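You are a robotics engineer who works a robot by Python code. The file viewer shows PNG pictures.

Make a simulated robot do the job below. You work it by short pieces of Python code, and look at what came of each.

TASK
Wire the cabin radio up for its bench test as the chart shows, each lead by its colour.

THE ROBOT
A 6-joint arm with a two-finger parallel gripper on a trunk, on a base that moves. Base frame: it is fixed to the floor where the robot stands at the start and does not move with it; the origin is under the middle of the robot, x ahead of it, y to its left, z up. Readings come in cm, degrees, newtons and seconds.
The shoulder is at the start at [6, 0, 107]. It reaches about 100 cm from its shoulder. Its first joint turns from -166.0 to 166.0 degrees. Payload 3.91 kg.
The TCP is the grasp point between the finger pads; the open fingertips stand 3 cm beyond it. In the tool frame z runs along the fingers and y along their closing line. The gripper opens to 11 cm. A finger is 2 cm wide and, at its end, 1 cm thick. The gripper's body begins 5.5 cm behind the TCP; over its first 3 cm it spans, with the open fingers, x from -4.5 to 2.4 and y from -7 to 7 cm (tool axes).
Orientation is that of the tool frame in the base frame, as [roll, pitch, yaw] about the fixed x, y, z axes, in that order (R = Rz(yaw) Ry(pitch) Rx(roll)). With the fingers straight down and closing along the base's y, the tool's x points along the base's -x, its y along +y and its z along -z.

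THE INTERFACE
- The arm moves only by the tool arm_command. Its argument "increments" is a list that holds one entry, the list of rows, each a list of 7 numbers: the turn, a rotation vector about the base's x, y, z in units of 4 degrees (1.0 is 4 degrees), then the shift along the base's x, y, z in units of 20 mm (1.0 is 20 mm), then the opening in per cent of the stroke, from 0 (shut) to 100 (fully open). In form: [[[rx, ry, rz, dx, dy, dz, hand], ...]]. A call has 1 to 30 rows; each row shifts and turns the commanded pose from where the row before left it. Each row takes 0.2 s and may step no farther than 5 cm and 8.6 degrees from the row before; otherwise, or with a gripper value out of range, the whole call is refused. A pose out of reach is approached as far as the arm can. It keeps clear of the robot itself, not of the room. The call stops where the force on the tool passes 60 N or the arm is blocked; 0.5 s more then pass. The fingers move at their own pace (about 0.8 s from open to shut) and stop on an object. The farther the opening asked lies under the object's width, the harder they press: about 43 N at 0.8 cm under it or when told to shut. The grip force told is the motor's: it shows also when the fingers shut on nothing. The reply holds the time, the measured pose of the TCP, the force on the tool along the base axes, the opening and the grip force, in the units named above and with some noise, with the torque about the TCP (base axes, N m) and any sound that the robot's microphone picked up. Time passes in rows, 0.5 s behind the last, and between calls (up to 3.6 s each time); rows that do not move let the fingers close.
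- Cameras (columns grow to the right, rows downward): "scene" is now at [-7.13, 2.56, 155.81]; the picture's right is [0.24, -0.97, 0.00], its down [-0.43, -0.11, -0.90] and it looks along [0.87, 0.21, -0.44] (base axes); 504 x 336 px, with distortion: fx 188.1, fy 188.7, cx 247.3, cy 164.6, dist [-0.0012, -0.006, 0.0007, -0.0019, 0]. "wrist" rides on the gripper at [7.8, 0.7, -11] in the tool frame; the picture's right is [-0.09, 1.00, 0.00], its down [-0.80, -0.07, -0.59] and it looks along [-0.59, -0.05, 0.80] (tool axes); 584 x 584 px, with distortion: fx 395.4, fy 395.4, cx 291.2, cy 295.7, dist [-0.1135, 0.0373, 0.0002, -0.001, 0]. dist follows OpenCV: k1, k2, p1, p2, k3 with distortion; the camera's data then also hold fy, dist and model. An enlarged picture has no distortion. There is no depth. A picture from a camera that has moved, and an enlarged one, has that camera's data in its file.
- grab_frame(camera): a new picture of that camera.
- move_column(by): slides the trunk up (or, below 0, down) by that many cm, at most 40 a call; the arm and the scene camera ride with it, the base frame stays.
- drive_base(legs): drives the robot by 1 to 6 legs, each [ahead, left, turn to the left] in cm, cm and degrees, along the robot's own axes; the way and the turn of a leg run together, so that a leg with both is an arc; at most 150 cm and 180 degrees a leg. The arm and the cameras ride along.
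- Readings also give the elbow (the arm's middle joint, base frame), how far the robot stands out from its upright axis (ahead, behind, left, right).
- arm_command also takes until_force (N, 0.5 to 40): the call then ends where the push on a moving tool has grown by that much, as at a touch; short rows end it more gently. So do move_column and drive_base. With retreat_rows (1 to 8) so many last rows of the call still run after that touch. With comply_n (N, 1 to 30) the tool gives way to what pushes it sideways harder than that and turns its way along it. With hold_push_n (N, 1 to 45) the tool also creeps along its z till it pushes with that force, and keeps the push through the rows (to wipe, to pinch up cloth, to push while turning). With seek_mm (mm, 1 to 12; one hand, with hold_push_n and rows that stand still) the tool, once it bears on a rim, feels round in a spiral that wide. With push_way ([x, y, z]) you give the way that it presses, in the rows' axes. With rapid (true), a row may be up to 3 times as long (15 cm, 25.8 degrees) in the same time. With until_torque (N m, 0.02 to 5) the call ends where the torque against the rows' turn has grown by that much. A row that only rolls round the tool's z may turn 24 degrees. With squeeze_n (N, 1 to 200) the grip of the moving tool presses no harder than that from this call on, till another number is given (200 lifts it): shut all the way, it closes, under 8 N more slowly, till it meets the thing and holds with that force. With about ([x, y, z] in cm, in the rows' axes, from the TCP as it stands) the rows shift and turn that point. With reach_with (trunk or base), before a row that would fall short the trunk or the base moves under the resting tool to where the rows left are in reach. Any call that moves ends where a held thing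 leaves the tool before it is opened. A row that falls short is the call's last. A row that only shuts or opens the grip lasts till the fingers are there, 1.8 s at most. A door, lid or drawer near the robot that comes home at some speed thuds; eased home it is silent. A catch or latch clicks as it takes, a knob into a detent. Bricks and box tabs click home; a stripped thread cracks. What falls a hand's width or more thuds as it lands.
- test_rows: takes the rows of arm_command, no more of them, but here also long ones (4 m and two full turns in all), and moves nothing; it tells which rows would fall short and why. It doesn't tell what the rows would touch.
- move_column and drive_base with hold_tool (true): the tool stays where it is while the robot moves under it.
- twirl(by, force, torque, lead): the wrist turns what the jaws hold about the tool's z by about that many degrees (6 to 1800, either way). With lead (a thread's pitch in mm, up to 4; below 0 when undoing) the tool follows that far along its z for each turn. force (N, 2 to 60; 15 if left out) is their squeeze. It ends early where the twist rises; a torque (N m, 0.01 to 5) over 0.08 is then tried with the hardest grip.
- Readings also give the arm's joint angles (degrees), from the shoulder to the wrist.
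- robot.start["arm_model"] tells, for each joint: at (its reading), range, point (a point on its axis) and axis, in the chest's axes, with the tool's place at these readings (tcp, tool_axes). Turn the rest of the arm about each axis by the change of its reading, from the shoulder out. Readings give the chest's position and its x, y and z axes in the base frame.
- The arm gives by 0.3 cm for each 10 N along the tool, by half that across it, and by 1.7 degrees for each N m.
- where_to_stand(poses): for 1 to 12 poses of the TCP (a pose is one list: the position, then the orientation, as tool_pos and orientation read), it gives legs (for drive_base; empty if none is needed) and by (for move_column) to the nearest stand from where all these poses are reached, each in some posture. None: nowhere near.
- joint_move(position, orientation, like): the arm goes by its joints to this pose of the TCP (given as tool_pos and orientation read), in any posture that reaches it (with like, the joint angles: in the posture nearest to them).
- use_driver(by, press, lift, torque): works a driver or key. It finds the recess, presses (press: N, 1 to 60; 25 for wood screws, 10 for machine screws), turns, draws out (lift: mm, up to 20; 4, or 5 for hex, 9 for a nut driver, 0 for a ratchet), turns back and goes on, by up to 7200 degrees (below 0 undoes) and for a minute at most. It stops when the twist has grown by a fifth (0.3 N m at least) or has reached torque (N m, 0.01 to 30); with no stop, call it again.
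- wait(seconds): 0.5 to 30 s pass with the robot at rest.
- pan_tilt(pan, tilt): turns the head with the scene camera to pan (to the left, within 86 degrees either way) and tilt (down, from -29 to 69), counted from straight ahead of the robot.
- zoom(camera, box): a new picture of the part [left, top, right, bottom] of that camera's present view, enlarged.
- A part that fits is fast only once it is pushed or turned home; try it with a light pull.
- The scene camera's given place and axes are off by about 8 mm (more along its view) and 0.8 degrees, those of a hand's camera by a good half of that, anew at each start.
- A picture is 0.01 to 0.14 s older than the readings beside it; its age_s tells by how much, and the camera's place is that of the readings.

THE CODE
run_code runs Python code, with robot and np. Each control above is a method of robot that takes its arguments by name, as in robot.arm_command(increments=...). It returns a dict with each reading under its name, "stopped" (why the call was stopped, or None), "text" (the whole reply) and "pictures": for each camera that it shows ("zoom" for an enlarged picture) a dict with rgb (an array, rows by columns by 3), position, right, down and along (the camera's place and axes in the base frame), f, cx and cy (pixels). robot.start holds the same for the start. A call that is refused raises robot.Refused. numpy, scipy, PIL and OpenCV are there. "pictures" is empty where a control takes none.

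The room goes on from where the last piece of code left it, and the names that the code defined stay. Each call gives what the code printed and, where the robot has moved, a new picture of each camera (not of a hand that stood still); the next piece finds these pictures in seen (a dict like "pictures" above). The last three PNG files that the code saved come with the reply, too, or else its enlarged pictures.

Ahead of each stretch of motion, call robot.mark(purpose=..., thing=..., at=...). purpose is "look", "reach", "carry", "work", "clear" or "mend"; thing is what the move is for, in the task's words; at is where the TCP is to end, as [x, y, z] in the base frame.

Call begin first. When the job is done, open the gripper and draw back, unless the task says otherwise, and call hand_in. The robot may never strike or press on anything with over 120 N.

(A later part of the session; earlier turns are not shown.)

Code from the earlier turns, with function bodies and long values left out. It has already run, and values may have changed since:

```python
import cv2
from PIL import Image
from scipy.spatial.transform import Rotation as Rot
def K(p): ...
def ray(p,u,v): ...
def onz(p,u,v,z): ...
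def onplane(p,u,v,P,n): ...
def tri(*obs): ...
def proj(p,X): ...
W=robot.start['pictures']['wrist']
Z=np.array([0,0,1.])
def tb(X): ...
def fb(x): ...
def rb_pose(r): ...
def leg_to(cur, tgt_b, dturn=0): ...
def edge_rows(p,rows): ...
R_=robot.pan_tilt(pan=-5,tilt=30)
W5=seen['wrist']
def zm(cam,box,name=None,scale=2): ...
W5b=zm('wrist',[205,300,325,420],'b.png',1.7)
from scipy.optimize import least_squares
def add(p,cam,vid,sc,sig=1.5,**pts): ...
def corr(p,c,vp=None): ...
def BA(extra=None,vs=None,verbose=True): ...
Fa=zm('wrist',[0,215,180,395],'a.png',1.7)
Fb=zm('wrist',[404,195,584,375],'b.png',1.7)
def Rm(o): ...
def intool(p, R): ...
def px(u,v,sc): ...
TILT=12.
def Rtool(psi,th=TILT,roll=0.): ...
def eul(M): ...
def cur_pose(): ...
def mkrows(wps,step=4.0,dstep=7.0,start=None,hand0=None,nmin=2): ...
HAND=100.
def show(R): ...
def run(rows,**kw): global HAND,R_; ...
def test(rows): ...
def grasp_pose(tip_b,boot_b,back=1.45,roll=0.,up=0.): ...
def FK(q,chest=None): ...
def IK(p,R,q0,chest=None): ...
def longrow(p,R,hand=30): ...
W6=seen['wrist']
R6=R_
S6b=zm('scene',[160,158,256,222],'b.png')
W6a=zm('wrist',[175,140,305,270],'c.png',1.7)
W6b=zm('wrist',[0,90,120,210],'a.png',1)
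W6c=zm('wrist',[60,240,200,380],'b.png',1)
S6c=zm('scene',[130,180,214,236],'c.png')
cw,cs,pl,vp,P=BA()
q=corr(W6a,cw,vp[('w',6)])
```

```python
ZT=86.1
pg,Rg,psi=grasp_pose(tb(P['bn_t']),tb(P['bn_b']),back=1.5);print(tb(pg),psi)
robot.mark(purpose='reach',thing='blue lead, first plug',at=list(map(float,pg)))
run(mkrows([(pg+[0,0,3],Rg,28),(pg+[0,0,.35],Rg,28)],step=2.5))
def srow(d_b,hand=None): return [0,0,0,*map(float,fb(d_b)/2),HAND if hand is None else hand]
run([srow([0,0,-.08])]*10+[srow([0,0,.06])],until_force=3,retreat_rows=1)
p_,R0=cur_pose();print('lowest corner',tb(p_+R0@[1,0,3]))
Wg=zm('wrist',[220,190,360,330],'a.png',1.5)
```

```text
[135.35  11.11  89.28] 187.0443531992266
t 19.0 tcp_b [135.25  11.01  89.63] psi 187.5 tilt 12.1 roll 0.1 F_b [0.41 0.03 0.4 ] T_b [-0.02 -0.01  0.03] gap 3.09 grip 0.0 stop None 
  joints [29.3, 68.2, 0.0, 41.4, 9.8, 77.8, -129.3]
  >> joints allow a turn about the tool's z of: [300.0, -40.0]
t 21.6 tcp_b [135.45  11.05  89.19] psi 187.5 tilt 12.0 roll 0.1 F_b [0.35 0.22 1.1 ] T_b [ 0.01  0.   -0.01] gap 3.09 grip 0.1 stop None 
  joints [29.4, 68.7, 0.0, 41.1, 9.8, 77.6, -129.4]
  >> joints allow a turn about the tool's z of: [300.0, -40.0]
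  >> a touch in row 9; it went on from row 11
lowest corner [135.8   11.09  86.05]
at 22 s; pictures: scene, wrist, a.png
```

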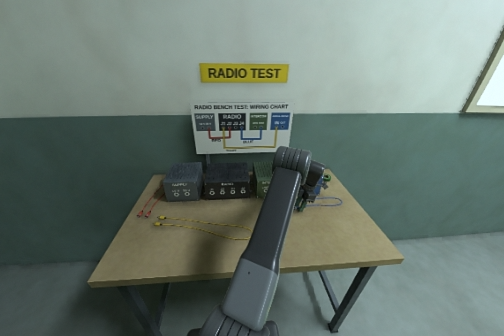

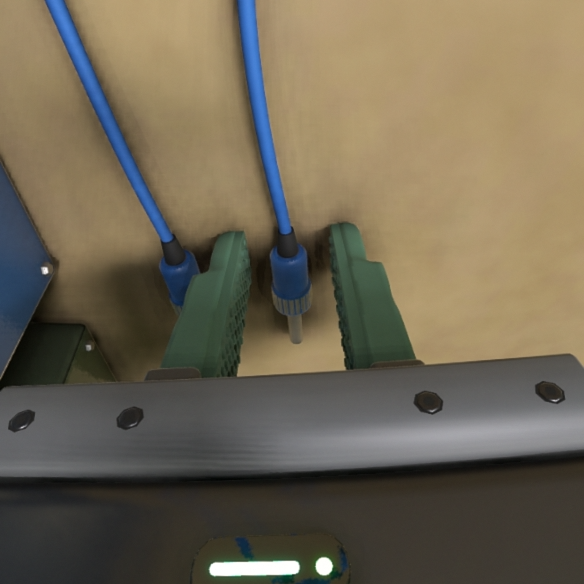

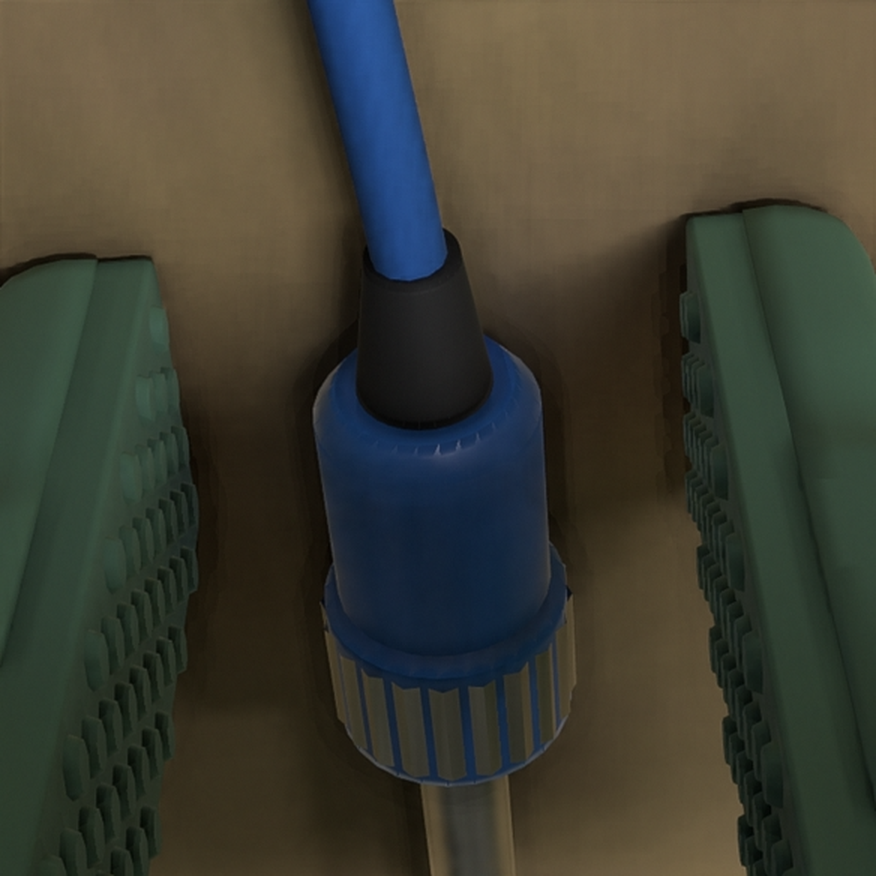

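```python
Wg=zm('wrist',[220,210,370,360])
CT=dict(position=np.array([7.8,.7,-11.]))
# mean camera pose in the tool frame, from several pictures at rest
def camtool_mean(n=12):
    ps=[];Ms=[]
    for i in range(n):
        g=robot.grab_frame(camera='wrist');p=g['pictures']['wrist']
        if 'tool_pos' not in g: return None
        q=intool(p,g);ps.append(q['position']);Ms.append(np.stack([q['right'],q['down'],q['along']],1))
    return np.mean(ps,0),Rot.from_matrix(Ms).mean().as_matrix(),np.std(ps,0)
g=robot.grab_frame(camera='wrist');print(g.keys())
print(camtool_mean())
def plugmodel(pin=3.0,rp=.3175,col=1.0,rc=.82,body=1.8,rb=.7,boot=1.0):
    # (s behind collar front, radius)
    return [(-pin,0.02),(-pin+rp,rp),(0,rp),(0.05,rc),(col,rc),(col,rb),(col+body-.15,rb),(col+body,.42),(col+body+boot,.27)]
def overlay(q,C,d,model,name,sc=1.7,extra=[]):
    im=cv2.resize(q['rgb'],None,fx=sc,fy=sc,interpolation=cv2.INTER_CUBIC).copy()
    d=np.array(d,float)/np.linalg.norm(d);e1=np.cross(d,[0.1,0.2,1.]);e1/=np.linalg.norm(e1);e2=np.cross(d,e1)
    a_=np.linspace(0,2*np.pi,40)
    for s_,r_ in model:
        pts=proj(q,C-d*s_+r_*(np.outer(np.cos(a_),e1)+np.outer(np.sin(a_),e2)))
        for u,v in (pts+.5)*sc-.5: cv2.circle(im,(int(round(u)),int(round(v))),1,(255,0,255),-1)
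    for X in extra:
        u,v=(proj(q,X)+.5)*sc-.5;cv2.drawMarker(im,(int(round(u)),int(round(v))),(0,255,255),cv2.MARKER_CROSS,14,1)
    Image.fromarray(im).save(name)
d=P['bn_t']-P['bn_b'];d[2]=0;d/=np.linalg.norm(d);C=P['bn_b']+3.83*d;C[2]=86.9
p_,R0=cur_pose()
overlay(corr(Wg,cw),C,d,plugmodel(),'a.png',extra=[p_+R0@[x,y,3] for x in (-1,1) for y in (-1.6,1.6)])
print('collar front in tool',R0.T@(C-p_),R0.T@d)
```

```text
dict_keys(['stopped', 'text', 'taken', 'pictures'])
None
collar front in tool [-2.38 -0.1   2.85] [-0.98 -0.01  0.21]
at 22 s; pictures: a.png
```

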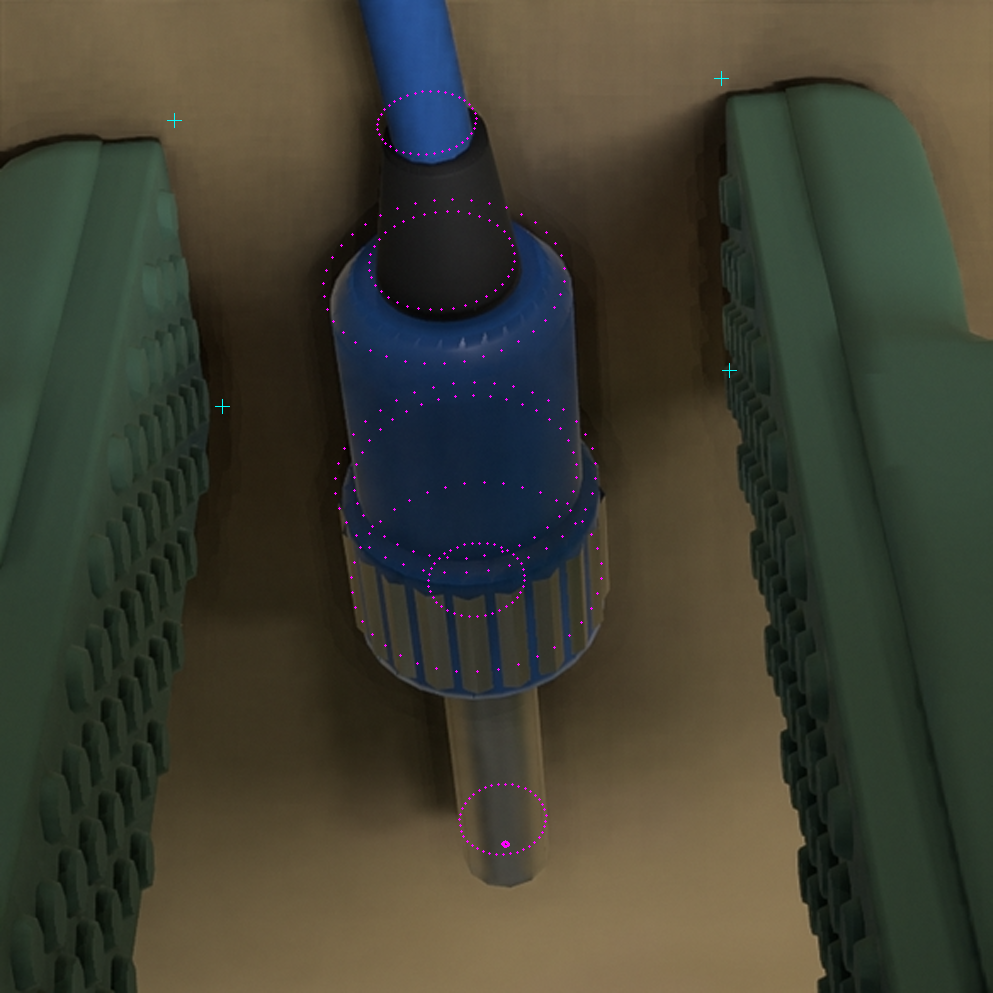

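```python
Wg0=Wg;Rg0=R_
run([srow([0,0,0],0)])
Wg1=zm('wrist',[220,210,370,360],'a.png',1.7);Rg1=R_
```

```text
t 22.4 tcp_b [135.42  11.06  89.19] psi 187.5 tilt 12.1 roll 0.1 F_b [0.29 0.09 1.  ] T_b [0.02 0.02 0.  ] gap 1.45 grip 43.2 stop None 
  joints [29.4, 68.7, 0.0, 41.0, 9.8, 77.7, -129.4]
  >> mean force: [0.33, -0.1, 0.51]
  >> joints allow a turn about the tool's z of: [300.0, -40.0]
at 22 s; pictures: scene, wrist, a.png
```

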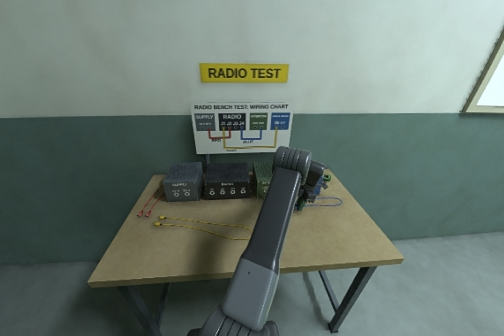

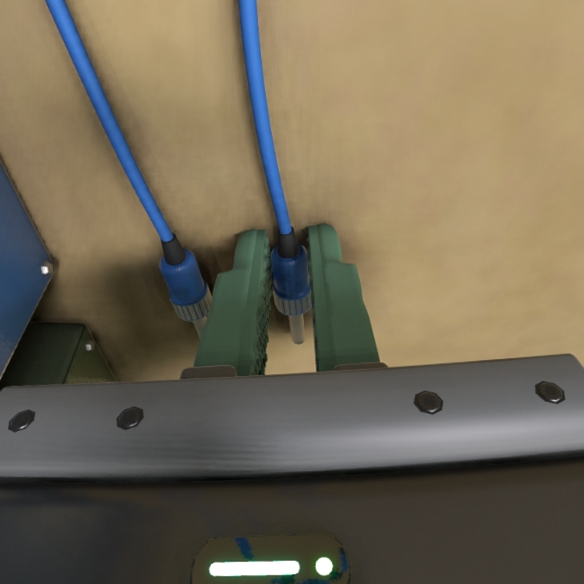

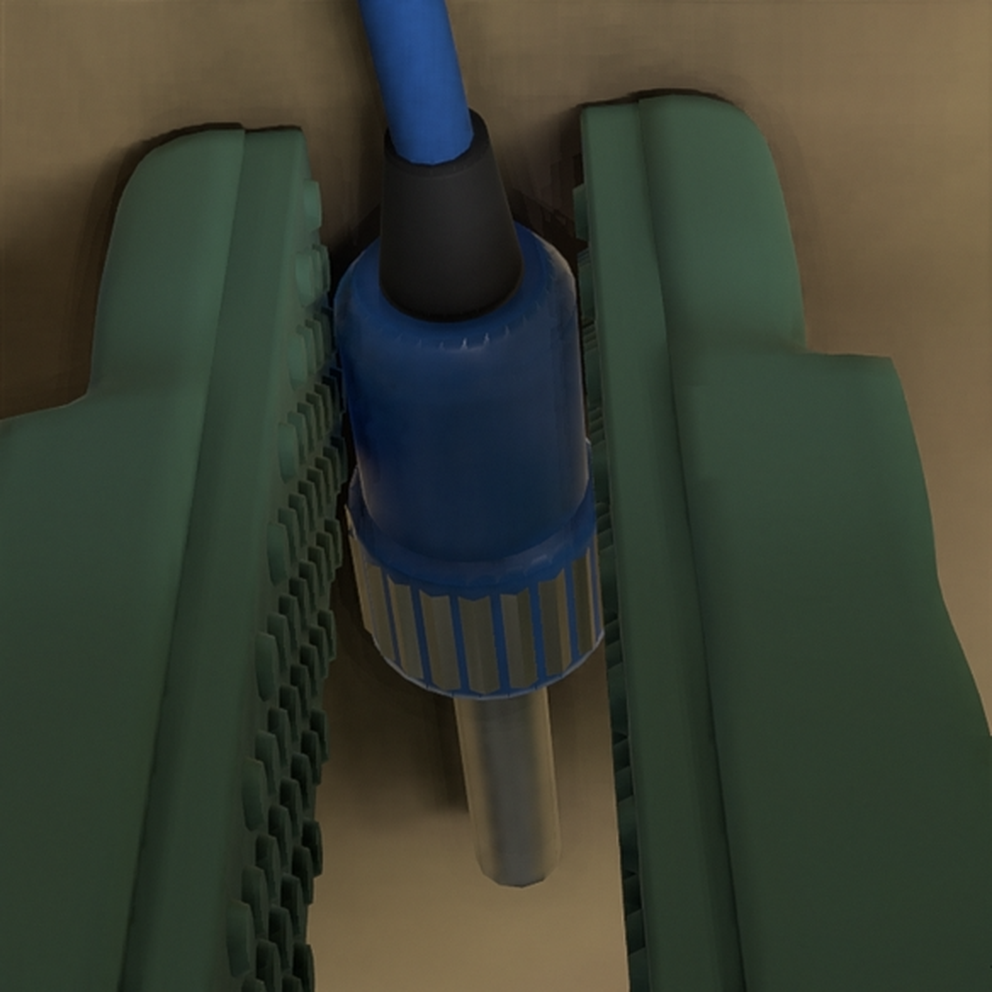

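```python
PSI=89.7
NI=fb([np.cos(np.radians(PSI)),np.sin(np.radians(PSI)),0]);UI=np.cross(NI,Z)
D_T=np.array([-np.cos(np.radians(TILT)),0,np.sin(np.radians(TILT))])
C_T=np.array([-2.5,0,2.85]);PIN=3.0
Ri=Rtool(PSI)
def ins_pose(sock,stand,R=None,up=0): 
    R=Ri if R is None else R
    return sock-NI*stand+Z*up-R@(C_T+PIN*D_T)
p_,R0=cur_pose()
pt=ins_pose(P['J4'],1.2,up=0.0);print(tb(pt))
rows=mkrows([(p_+fb([-0.5,-0.7,3.5]),Rtool(183),0),(fb([120,7.5,96.5]),Rtool(132),0),(pt+fb([0.8,-3,.8]),Rtool(92),0),(pt,Ri,0)],step=3.2,dstep=6.5);test(rows)
robot.mark(purpose='carry',thing='blue lead, first plug to RADIO J4',at=list(map(float,ins_pose(P['J4'],-PIN))))
run(rows)
W7=zm('wrist',[220,230,370,380],'a.png',1.7);R7=R_
```

```text
[106.47  13.57  93.69]
19 every row is in reach
t 27.2 tcp_b [106.45  13.68  93.68] psi 89.5 tilt 12.1 roll 0.1 F_b [-0.02  1.04 -0.1 ] T_b [-0.01  0.02 -0.01] gap 1.45 grip 42.8 stop None 
  joints [0.3, 49.5, 0.0, 76.0, -0.2, 42.3, 0.6]
  >> joints allow a turn about the tool's z of: [170.0, -170.0]
at 27 s; pictures: scene, wrist, a.png
```

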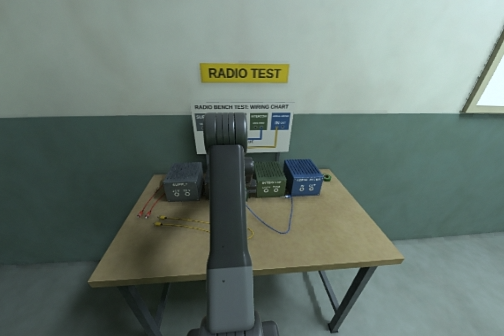

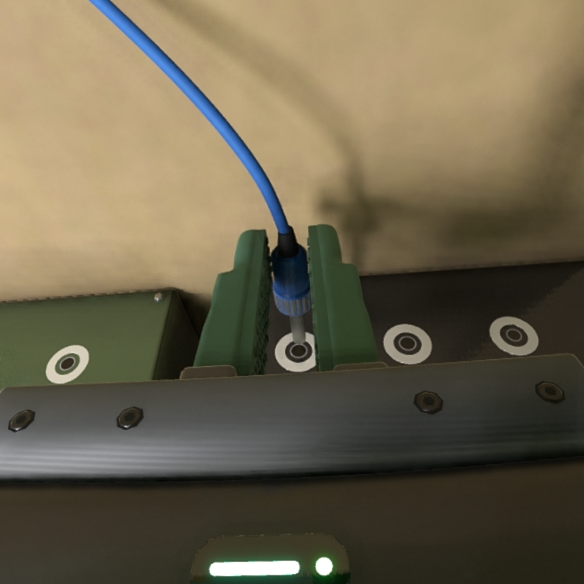

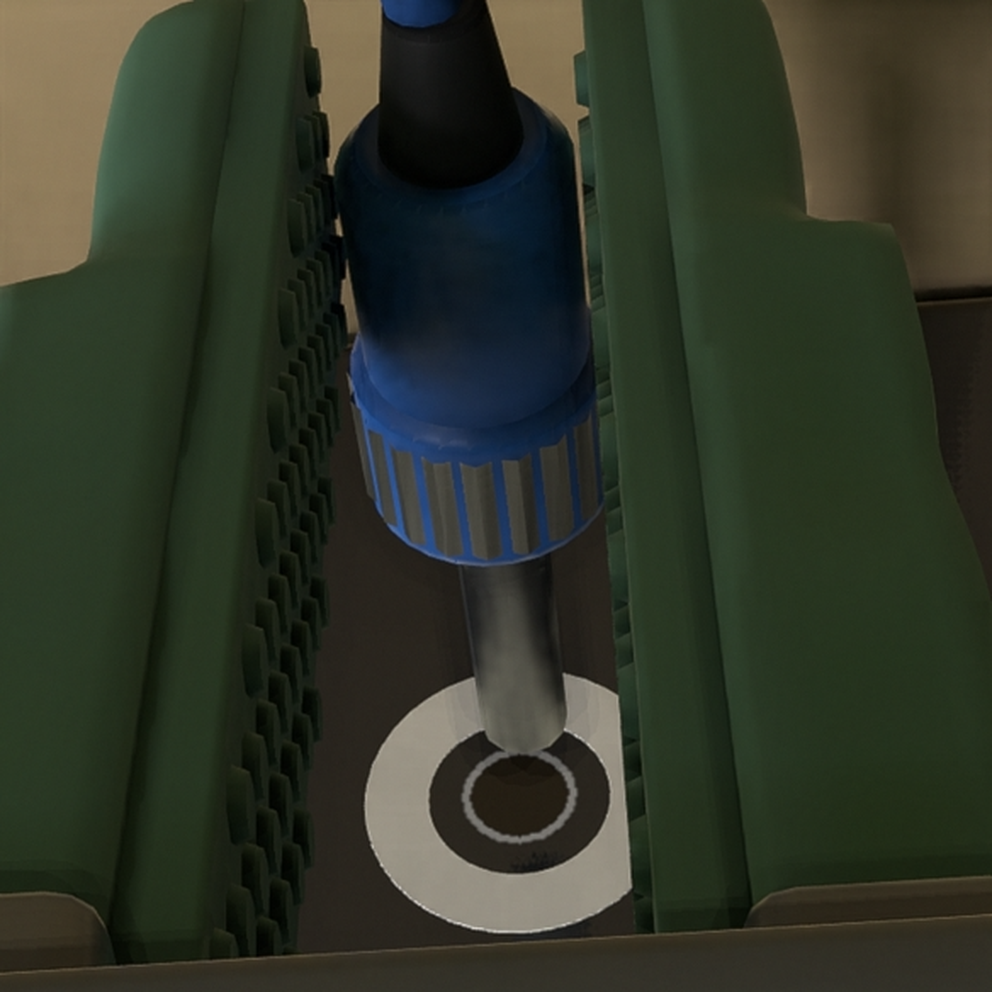

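```python
from scipy.ndimage import map_coordinates, gaussian_filter
def ringfit(q,X,n=None,r0=1.2,dbg=None):
    """q: corrected picture; X: guess of the socket centre. returns centre on panel plane, radius, pixel"""
    g=gaussian_filter(q['rgb'].astype(float).min(2),0.8);X=np.array(X,float)
    for it,span in enumerate((.42,.25,.15)):
        pts=[]
        for a_ in np.linspace(0,2*np.pi,90,endpoint=False):
            e=UI*np.cos(a_)+Z*np.sin(a_);rs=np.linspace(r0-span,r0+span,60)
            uv=proj(q,X+np.outer(rs,e))
            if uv.min()<1 or uv[:,0].max()>g.shape[1]-2 or uv[:,1].max()>g.shape[0]-2: continue
            v=map_coordinates(g,[uv[:,1],uv[:,0]],order=1);dv=-np.gradient(v);k=np.argmax(dv)
            if 2<k<57 and v[:k].max()-v[k:].min()>35:
                ww=np.clip(dv[k-3:k+4],0,None);rr=(rs[k-3:k+4]*ww).sum()/ww.sum();pts.append([rr*np.cos(a_),rr*np.sin(a_)])
        pts=np.array(pts);best=None;rng=np.random.default_rng(0)
        for _ in range(300):
            s_=pts[rng.choice(len(pts),3,replace=False)]
            try: c=np.linalg.solve(2*(s_[1:]-s_[0]),(s_[1:]**2).sum(1)-(s_[0]**2).sum())
            except Exception: continue
            r_=np.linalg.norm(s_[0]-c)
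            if abs(r_-1.2)>.12: continue
            inl=np.abs(np.linalg.norm(pts-c,axis=1)-r_)<.02
            if best is None or inl.sum()>best[0].sum(): best=(inl,c,r_)
        inl,c,r_=best
        so=least_squares(lambda x:np.linalg.norm(pts[inl]-x[:2],axis=1)-x[2],[*c,r_])
        X=X+UI*so.x[0]+Z*so.x[1];r0=so.x[2]
    return X,r0,proj(q,X),int(inl.sum())
def look_sock(k,half=40):
    g=robot.grab_frame(camera='wrist')['pictures']['wrist'];u,v=proj(corr(g,cw),P[k])
    l=float(np.clip(u-half,0,584-2*half));t=float(np.clip(v-half,0,584-2*half))
    p=zm('wrist',[l,t,l+2*half,t+2*half]);X,r_,uv,n=ringfit(corr(p,cw),P[k]);print(k,tb(X),'r %.3f'%r_,n,'d',tb(X-P[k]));return p,uv,X
for k in ('J4','J3','J2','CREW'):
    p,uv,X=look_sock(k,50);add(p,'w',7,1,1.5,**{k:tuple(uv)})
print(R_['text'])
for nm,p in (('W6b',W6b),):
    print(ringfit(corr(p,cw),P['IN']))
for k in ('V14','V28'): print(ringfit(corr(W5b,cw),P[k]))
```

```text
J4 [106.62  20.81  91.23] r 1.224 58 d [ 0.11 -0.   -0.19]
J3 [101.03  20.84  91.24] r 1.222 90 d [ 0.02 -0.   -0.17]
J2 [95.44 20.87 91.25] r 1.223 90 d [-0.07  0.   -0.17]
CREW [119.36  20.73  91.21] r 1.222 90 d [ 0.3  -0.   -0.21]
clock: 27.2
tool_pos: [105.5, -19.7, 93.68]
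orientation: [179.9, 12.1, -108.4]
contact_force: [0.3, 1.0, -0.1]
ft_torque: [0.0, 0.02, -0.01]
finger_gap: 1.45
grip_force: 42.8
joint angles: [0.3, 49.5, 0.0, 76.0, -0.2, 42.3, 0.6]
elbow: [89.82, -46.76, 138.81]
joints allow a turn about the tool's z of: [170.0, -170.0]
trunk travel left (down, up): [-48.5, 5.5]
robot x, y, heading: [78.9, -80.69, 72.4]
stands out: [69.5, 28.0, 28.0, 28.0]
chest position: [78.96, -80.55, 107.05]
chest axes: [[0.3034, 0.9529, -0.0017], [-0.9529, 0.3034, 0.0001], [0.0006, 0.0015, 1.0]]
head pan, tilt: [-4.9, 29.9]
(array([138.78, -23.15,  91.45]), np.float64(1.206954119658508), array([111.42, 221.92]), 80)
(array([74.47, -1.98, 91.36]), np.float64(1.206355949276176), array([381.17, 268.35]), 86)
(array([79.7 , -3.7 , 91.36]), np.float64(1.2069974465397826), array([213.97, 277.24]), 83)
at 27 s; pictures: 074_zoom.png, 076_zoom.png, 078_zoom.png
```

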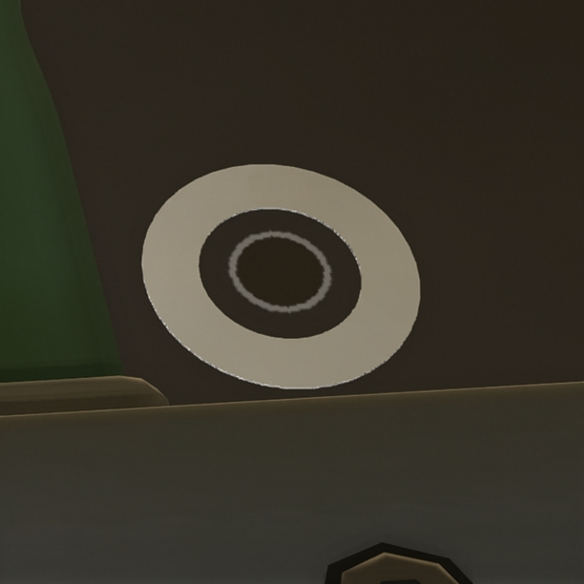

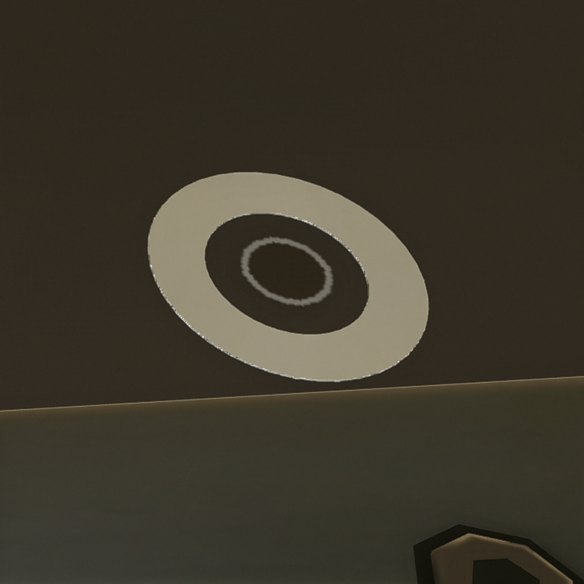

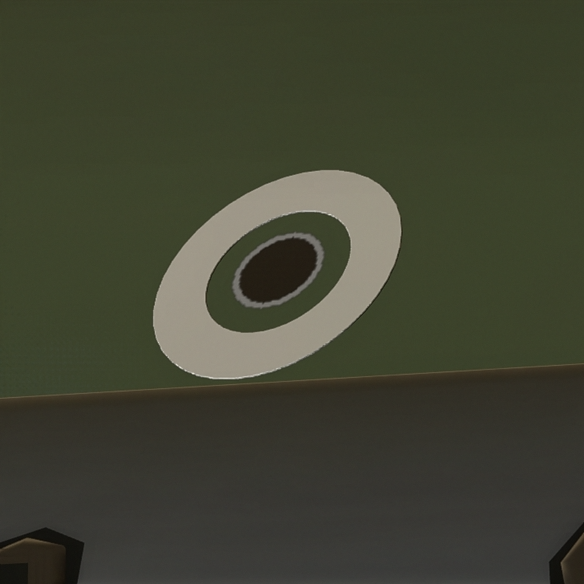

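```python
FING=[]  # (pic, readings, x, side, gap, u, v)
for p,Rr,gap,lst in [(Wg0,Rg0,3.09,[(1,-1,160,140),(1,1,727,96)]),(Wg1,Rg1,1.45,[(1,-1,303,127),(1,1,581,106)])]:
    for x,sd,u,v in lst: FING.append((p,x,sd,gap,*px(u,v,1.7)))
for x,sd,u,v in [(1,-1,803,158),(-1,-1,876,370)]: FING.append((Fa,x,sd,10.99,*px(u,v,1.7)))
for x,sd,u,v in [(1,1,160,155),(-1,1,128,380)]: FING.append((Fb,x,sd,10.99,*px(u,v,1.7)))
qs=[intool(W6,R6),intool(Wg0,Rg0),intool(Wg1,Rg1),intool(W7,R7),intool(W5,dict(tool_pos=[59.57,-35.28,124.8],orientation=[-180,0,-107.7])),intool(W,robot.start)]
np.set_printoptions(precision=3)
for q in qs: print(q['position'],q['along'])
CAMP=np.mean([q['position'] for q in qs],0);CAMR=Rot.from_matrix([np.stack([q['right'],q['down'],q['along']],1) for q in qs]).mean().as_matrix()
print(CAMP)
def astool(p):
    q=dict(p);q['position']=CAMP;q['right'],q['down'],q['along']=CAMR.T;return q
def extra(cw,cs,pl,P):
    e=[]
    for a_,b_ in [('V14','V28'),('J1','J2'),('J2','J3'),('J3','J4'),('CREW','COM'),('IN','OUT')]: e.append((np.linalg.norm(P[a_]-P[b_])-5.5)/.01)
    for k in ('bn_t','bf_t'): e.append((P[k][2]-86.87)/.07)
    for p,x,sd,gap,u,v in FING:
        e+=list((proj(corr(astool(p),cw),[x*.97,sd*(gap/2+.08),2.97])-[u,v])/4)
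    return np.array(e)
add(Wg0,'w',8,1.7,2.5,bn_b=(430,137),bn_t=(506,876))
cw,cs,pl,vp,P=BA(extra)
print(extra(cw,cs,pl,P)[8:]*4);print(vp)
```

```text
[  7.752   0.66  -10.828] [-0.59  -0.052  0.806]
[  7.762   0.611 -10.85 ] [-0.594 -0.054  0.803]
[  7.763   0.597 -10.857] [-0.593 -0.053  0.803]
[  7.824   0.626 -10.871] [-0.591 -0.055  0.805]
[  7.874   0.762 -10.82 ] [-0.592 -0.054  0.804]
[  7.819   0.786 -10.903] [-0.592 -0.053  0.804]
[  7.799   0.674 -10.855]
cost 29.7887413141455 n 356
cw [ 0.063 -0.122  0.353  0.012  0.275 -0.13 ] cs [ 0.058 -0.222  0.241 -0.516  0.671 -0.526] plane -0.0061 [20.787 91.262]
COM [124.539  20.639  91.274]
CREW [119.04   20.661  91.256]
IN [139.027  20.554  91.27 ]
J1 [90.059 20.847 91.268]
J2 [95.559 20.815 91.258]
J3 [101.059  20.783  91.255]
J4 [106.558  20.747  91.256]
OUT [144.527  20.518  91.269]
V14 [71.577 20.96  91.255]
V28 [77.077 20.931 91.259]
bf_b [135.732  15.473  86.807]
bf_t [128.842  14.621  86.864]
bn_b [136.237  11.21   86.842]
bn_t [129.402  10.378  86.883]
iLL [114.709  20.555  87.039]
iLR [128.88   20.536  86.968]
iUL [114.643  20.398  97.276]
iUR [128.949  20.712  97.028]
mLL [134.182  20.499  86.985]
mLR [149.425  20.492  86.951]
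mUL [134.04   20.301  98.286]
mUR [149.288  20.452  98.254]
ri_b [59.674 14.352 86.895]
ri_t [58.871  9.579 86.731]
ro_b [55.677 15.117 86.728]
ro_t [54.908 10.188 86.728]
sLL [66.745 20.977 86.893]
sLR [81.956 20.827 86.972]
yf_b [68.963  8.801 86.881]
yf_t [64.221  9.864 86.753]
yn_b [68.105  4.872 86.921]
yn_t [63.369  5.957 86.746]
[-0.97   0.042 -2.087  0.412 -1.884  1.303 -0.744  1.018 -0.661 -0.63  -0.462 -1.151 -0.22  -0.592 -0.729 -0.872]
{('s', 2): array([ 0.069, -0.005,  0.012, -0.007, -0.038,  0.012]), ('s', 4): array([ 0.029,  0.056,  0.011,  0.031, -0.021,  0.049]), ('s', 5): array([ 0.004, -0.   , -0.006, -0.028, -0.025, -0.001]), ('s', 6): array([ 0.003, -0.004,  0.   , -0.019, -0.01 , -0.022]), ('w', 1): array([-0.018,  0.049, -0.009,  0.027,  0.01 ,  0.044]), ('w', 3): array([-0.053, -0.009,  0.01 ,  0.002, -0.004, -0.075]), ('w', 4): array([ 0.008, -0.022, -0.034, -0.005,  0.032, -0.005]), ('w', 5): array([ 0.01 , -0.007,  0.008, -0.005, -0.05 , -0.027]), ('w', 6): array([-0.005, -0.022, -0.003, -0.035,  0.008,  0.007]), ('w', 7): array([-0.039,  0.057,  0.033,  0.075,  0.01 ,  0.089]), ('w', 8): array([ 0.021, -0.019, -0.032, -0.021, -0.046,  0.017])}
at 27 s; pictures: none, as the robot has not moved
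```

```python
np.set_printoptions(precision=2)
UP_T=np.array([-np.sin(np.radians(TILT)),0,-np.cos(np.radians(TILT))])
def qt(p): return corr(astool(p),cw)
def tip_from_silhouette(q,u,v,rp,h,up=UP_T):
    # (u,v): far end of the pin's outline; sphere centre lies rp from that ray, at height h over the lowest finger corner
    o,r_=ray(q,u,v);side=np.cross([0,1,0],r_);side/=np.linalg.norm(side)
    if side@up>0: side=-side
    o2=o+side*rp;ref=np.array([1,0,3.])+up*h
    return o2+r_*((ref-o2)@up)/(r_@up)
q=qt(W7)
S_T=tip_from_silhouette(q,*px(524,754,1.7),.3175,.78);print('sphere centre',S_T)
C_T=S_T-D_T*(PIN-.3175);print('collar front',C_T)
def sock_in_tool(p,k):
    q=corr(p,cw);X,r_,uv,n=ringfit(q,P[k]);Xs=q['position']+(X-q['position'])*1.2015/r_
    M=np.stack([q['right'],q['down'],q['along']],1);q2=qt(p);M2=np.stack([q2['right'],q2['down'],q2['along']],1)
    print(k,'seen at',tb(Xs),'r %.3f'%r_,n)
    return q2['position']+M2@M.T@(Xs-q['position'])
X_T=sock_in_tool(W7,'J4')
p_,R0=cur_pose();off=R0@(X_T-(C_T+PIN*D_T));print('tip->hole (u,n,z)',off@UI,off@NI,off[2])
overlay(q,C_T,D_T,plugmodel(),'a.png',extra=[X_T,C_T+D_T*(PIN+off@NI)])
print(tb(R0@D_T))
```

```text
sphere centre [-5.15  0.03  3.51]
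collar front [-2.53  0.03  2.95]
J4 seen at [106.65  20.66  91.22] r 1.208 58
tip->hole (u,n,z) 0.09740043690578654 0.93661220716906 -0.08763040465091089
[0.01 1.   0.  ]
at 27 s; pictures: a.png
```

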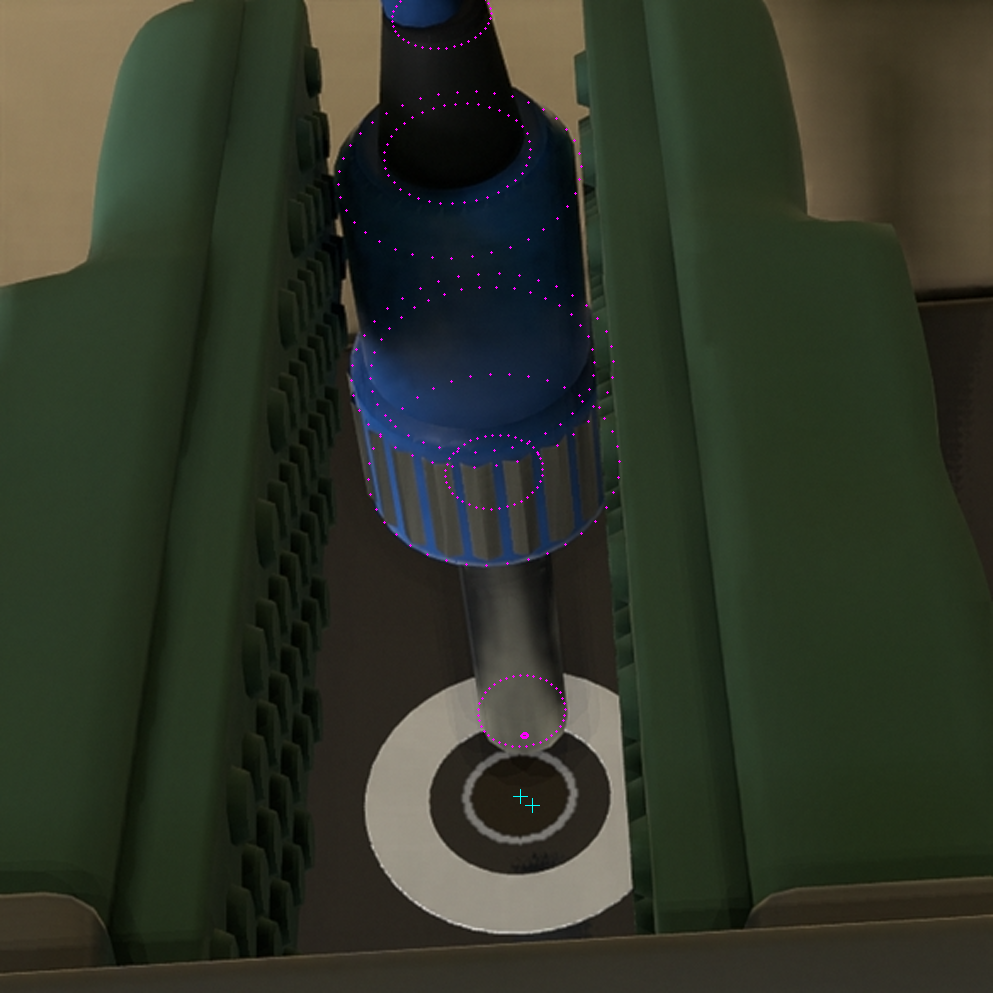

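```python
def drow(d,hand=None): return [0,0,0,*map(float,np.array(d)/2),HAND if hand is None else hand]
lat=off-NI*(off@NI);p_start=cur_pose()[0];panel_d=off@NI
def depth(): return (cur_pose()[0]-p_start)@NI-panel_d
robot.mark(purpose='work',thing='blue lead, push plug into RADIO J4',at=list(map(float,p_start+lat+NI*(panel_d+PIN))))
rows=[drow(lat/2+NI*.25)]*2+[drow(NI*.15)]*6+[drow(NI*.25)]*11
run(rows,until_force=8);print('depth',depth())
Wi=zm('wrist',[220,230,370,380],'a.png',1.5)
```

```text
t 31.1 tcp_b [106.45  16.73  93.5 ] psi 89.6 tilt 12.1 roll 0.1 F_b [-2.97  0.72 -0.6 ] T_b [-0.02  0.04  0.13] gap 1.45 grip 43.2 stop stopped in row 17: the force on the tool changed by as much as was asked; the commanded pose now lies on the row's line, as far along as the tool got 
  joints [0.5, 52.4, 0.0, 69.9, 0.1, 45.4, 0.0]
  >> joints allow a turn about the tool's z of: [170.0, -170.0]
  >> stopped in row 17: the force on the tool changed by as much as was asked; the commanded pose now lies on the row's line, as far along as the tool got
depth 2.111901565653928
at 31 s; pictures: scene, wrist, a.png
```

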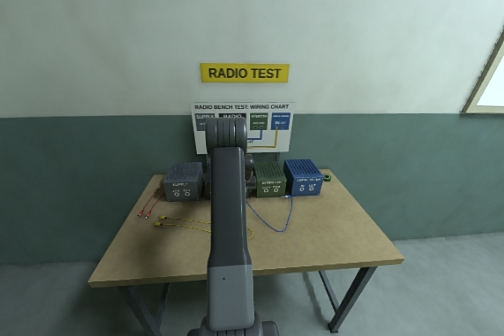

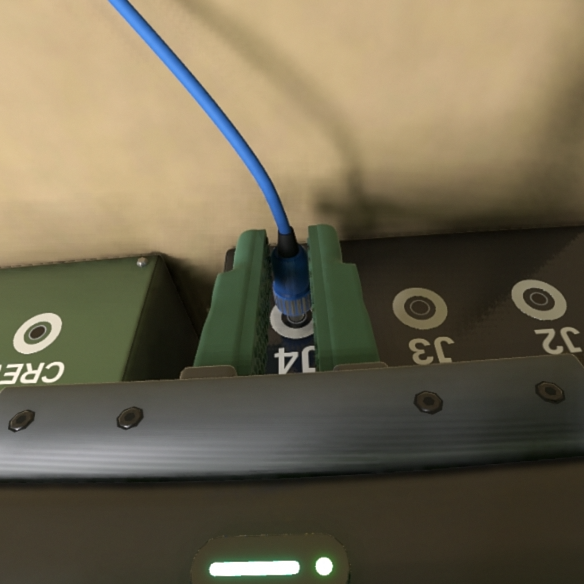

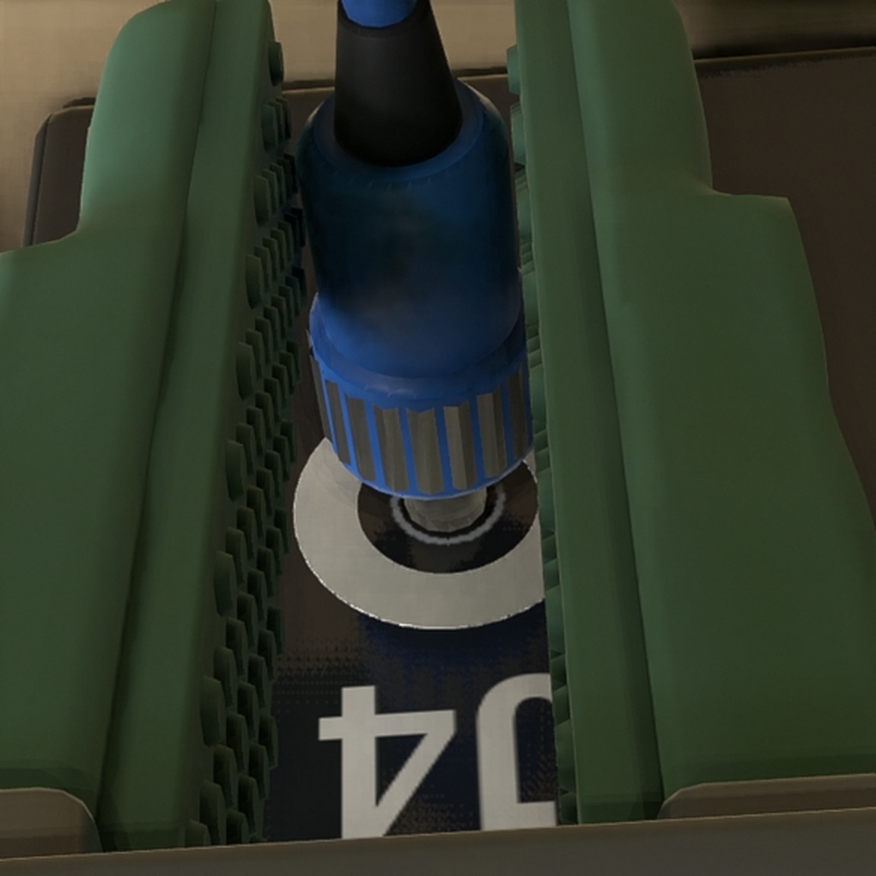

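```python
rows=[drow(NI*.1-UI*.04)]+[drow(NI*.12)]*11
run(rows,until_force=25);print('depth',depth())
Wi=zm('wrist',[220,230,370,380],'a.png',1.5)
```

```text
t 33.9 tcp_b [106.63  17.64  93.49] psi 89.4 tilt 11.8 roll -0.1 F_b [ -1.11 -10.55   2.2 ] T_b [-0.09  0.04  0.08] gap 1.45 grip 42.9 stop None 
  joints [0.4, 53.8, 0.0, 67.2, 0.0, 47.3, 0.2]
  >> joints allow a turn about the tool's z of: [170.0, -170.0]
  >> heard: snap
depth 3.021929640719403
at 34 s; pictures: scene, wrist, a.png
```

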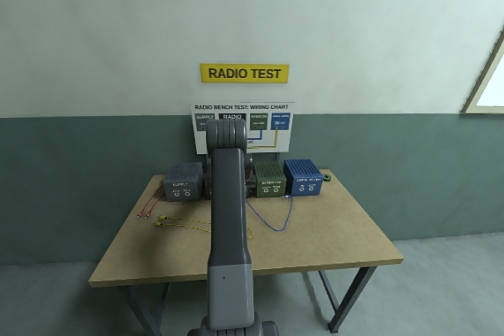

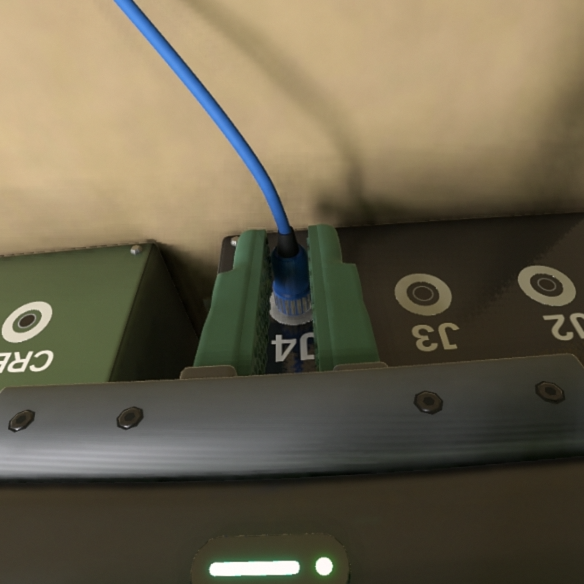

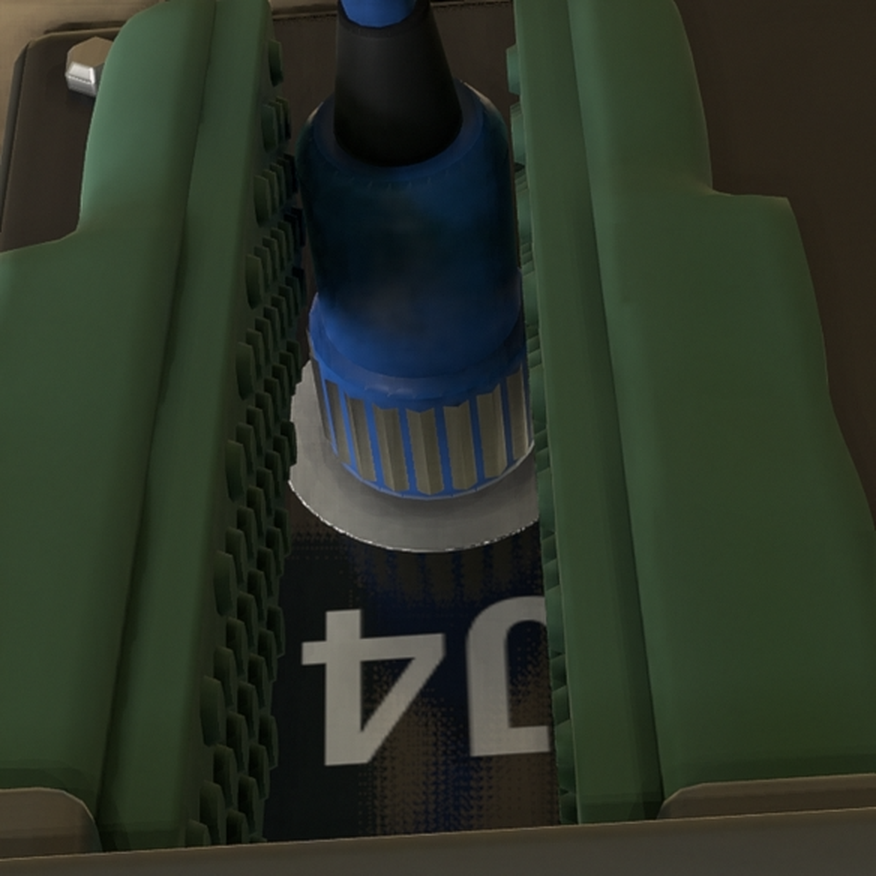

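```python
run([drow(-NI*.11)]*2+[drow([0,0,0])]*2);print('depth',depth())
S8=zm('scene',[240,180,324,236],'a.png')
S8b=zm('scene',[262,178,322,218],'b.png')
```

```text
t 34.8 tcp_b [106.63  17.64  93.48] psi 89.5 tilt 11.8 roll -0.0 F_b [-0.25 -6.7   0.2 ] T_b [-0.08  0.05  0.11] gap 1.45 grip 43.3 stop None 
  joints [0.4, 53.7, 0.0, 67.4, 0.0, 47.2, 0.3]
  >> mean force: [-2.83, -5.55, 1.04]
  >> joints allow a turn about the tool's z of: [170.0, -170.0]
depth 3.021929640719403
at 35 s; pictures: scene, wrist, a.png, b.png
```

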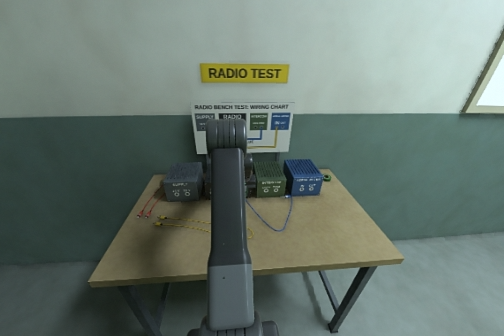

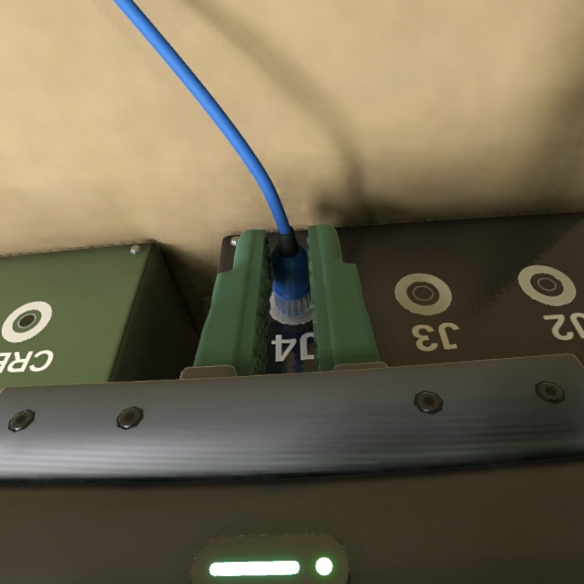

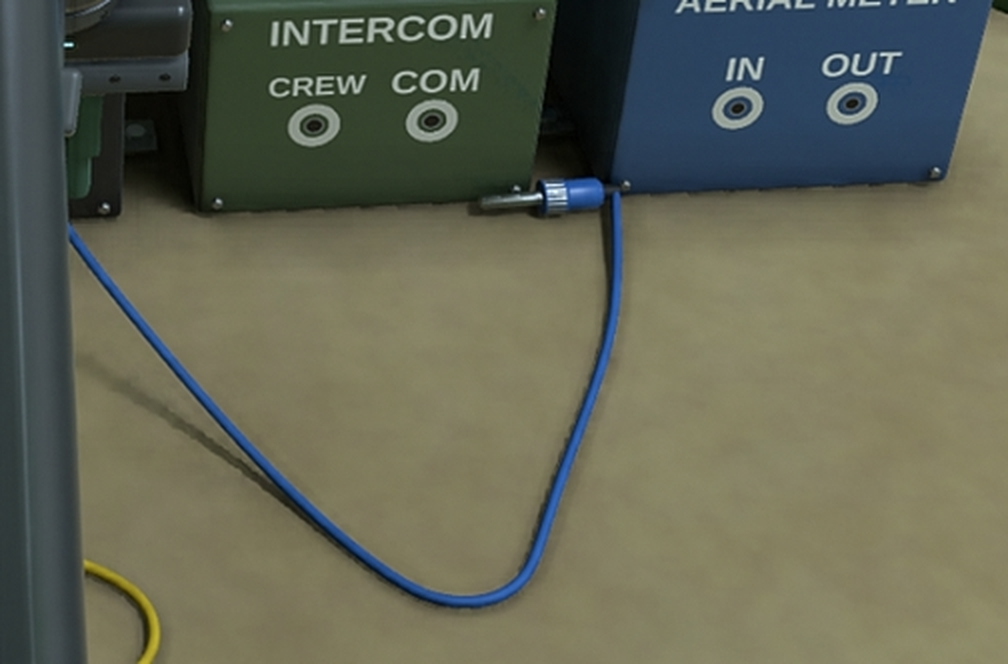

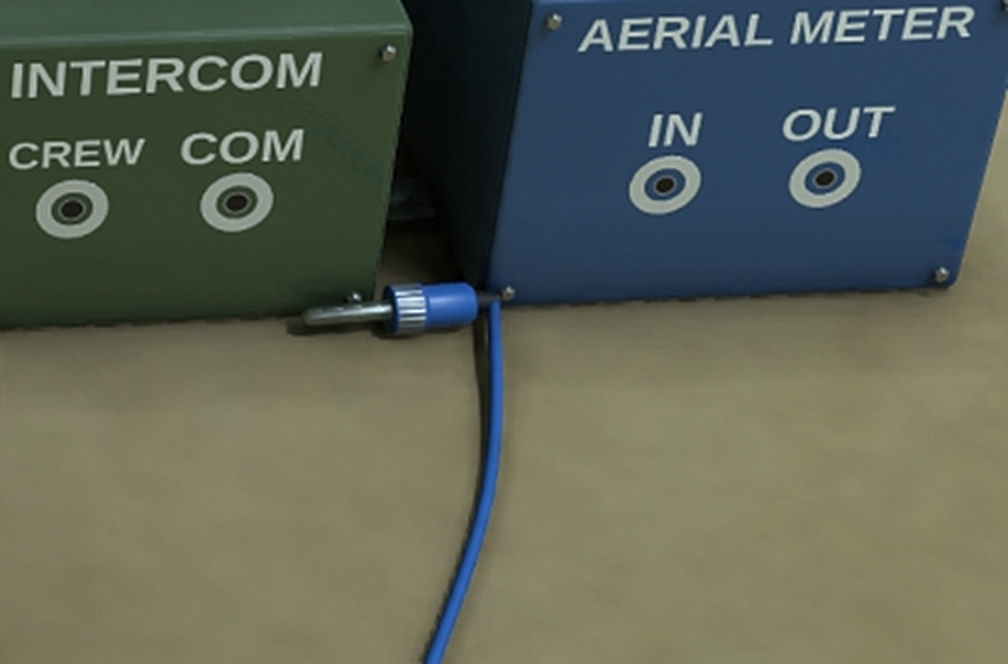

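```python
run([drow(-NI*.25)]*2+[drow([0,0,0])]*2);print('depth',depth())
q=corr(S8b,cs)
for nm,uv,h in [('tip',(303,317),86.85),('boot',(497,298),86.85),('c1',(497,400),86.4),('c2',(492,480),86.25),('c3',(470,560),86.25),('c4',(434,660),86.25)]:
    print(nm,tb(onz(q,*px(*uv,2),h)))
q=corr(S8,cs)
for uv in [(565,480),(535,565),(465,602),(400,580),(300,500)]: print(tb(onz(q,*px(*uv,2),86.25)))
Wi=zm('wrist',[220,230,370,380],'a.png',1.5)
```

```text
t 35.7 tcp_b [106.53  17.82  93.69] psi 89.6 tilt 12.3 roll -0.1 F_b [-0.31  7.78 -2.7 ] T_b [0.05 0.01 0.05] gap 1.45 grip 42.8 stop None 
  joints [0.4, 53.2, 0.0, 68.3, -0.1, 46.0, 0.4]
  >> mean force: [2.22, 7.17, -2.27]
  >> joints allow a turn about the tool's z of: [170.0, -170.0]
depth 3.1994306542838435
tip [127.    19.96  86.85]
boot [133.81  20.46  86.85]
c1 [132.53  15.96  86.4 ]
c2 [131.35  12.47  86.25]
c3 [129.66   9.07  86.25]
c4 [127.43   5.14  86.25]
[126.64   3.43  86.25]
[124.29  -0.75  86.25]
[121.15  -2.3   86.25]
[118.87  -1.07  86.25]
[115.68   3.19  86.25]
at 36 s; pictures: scene, wrist, a.png
```

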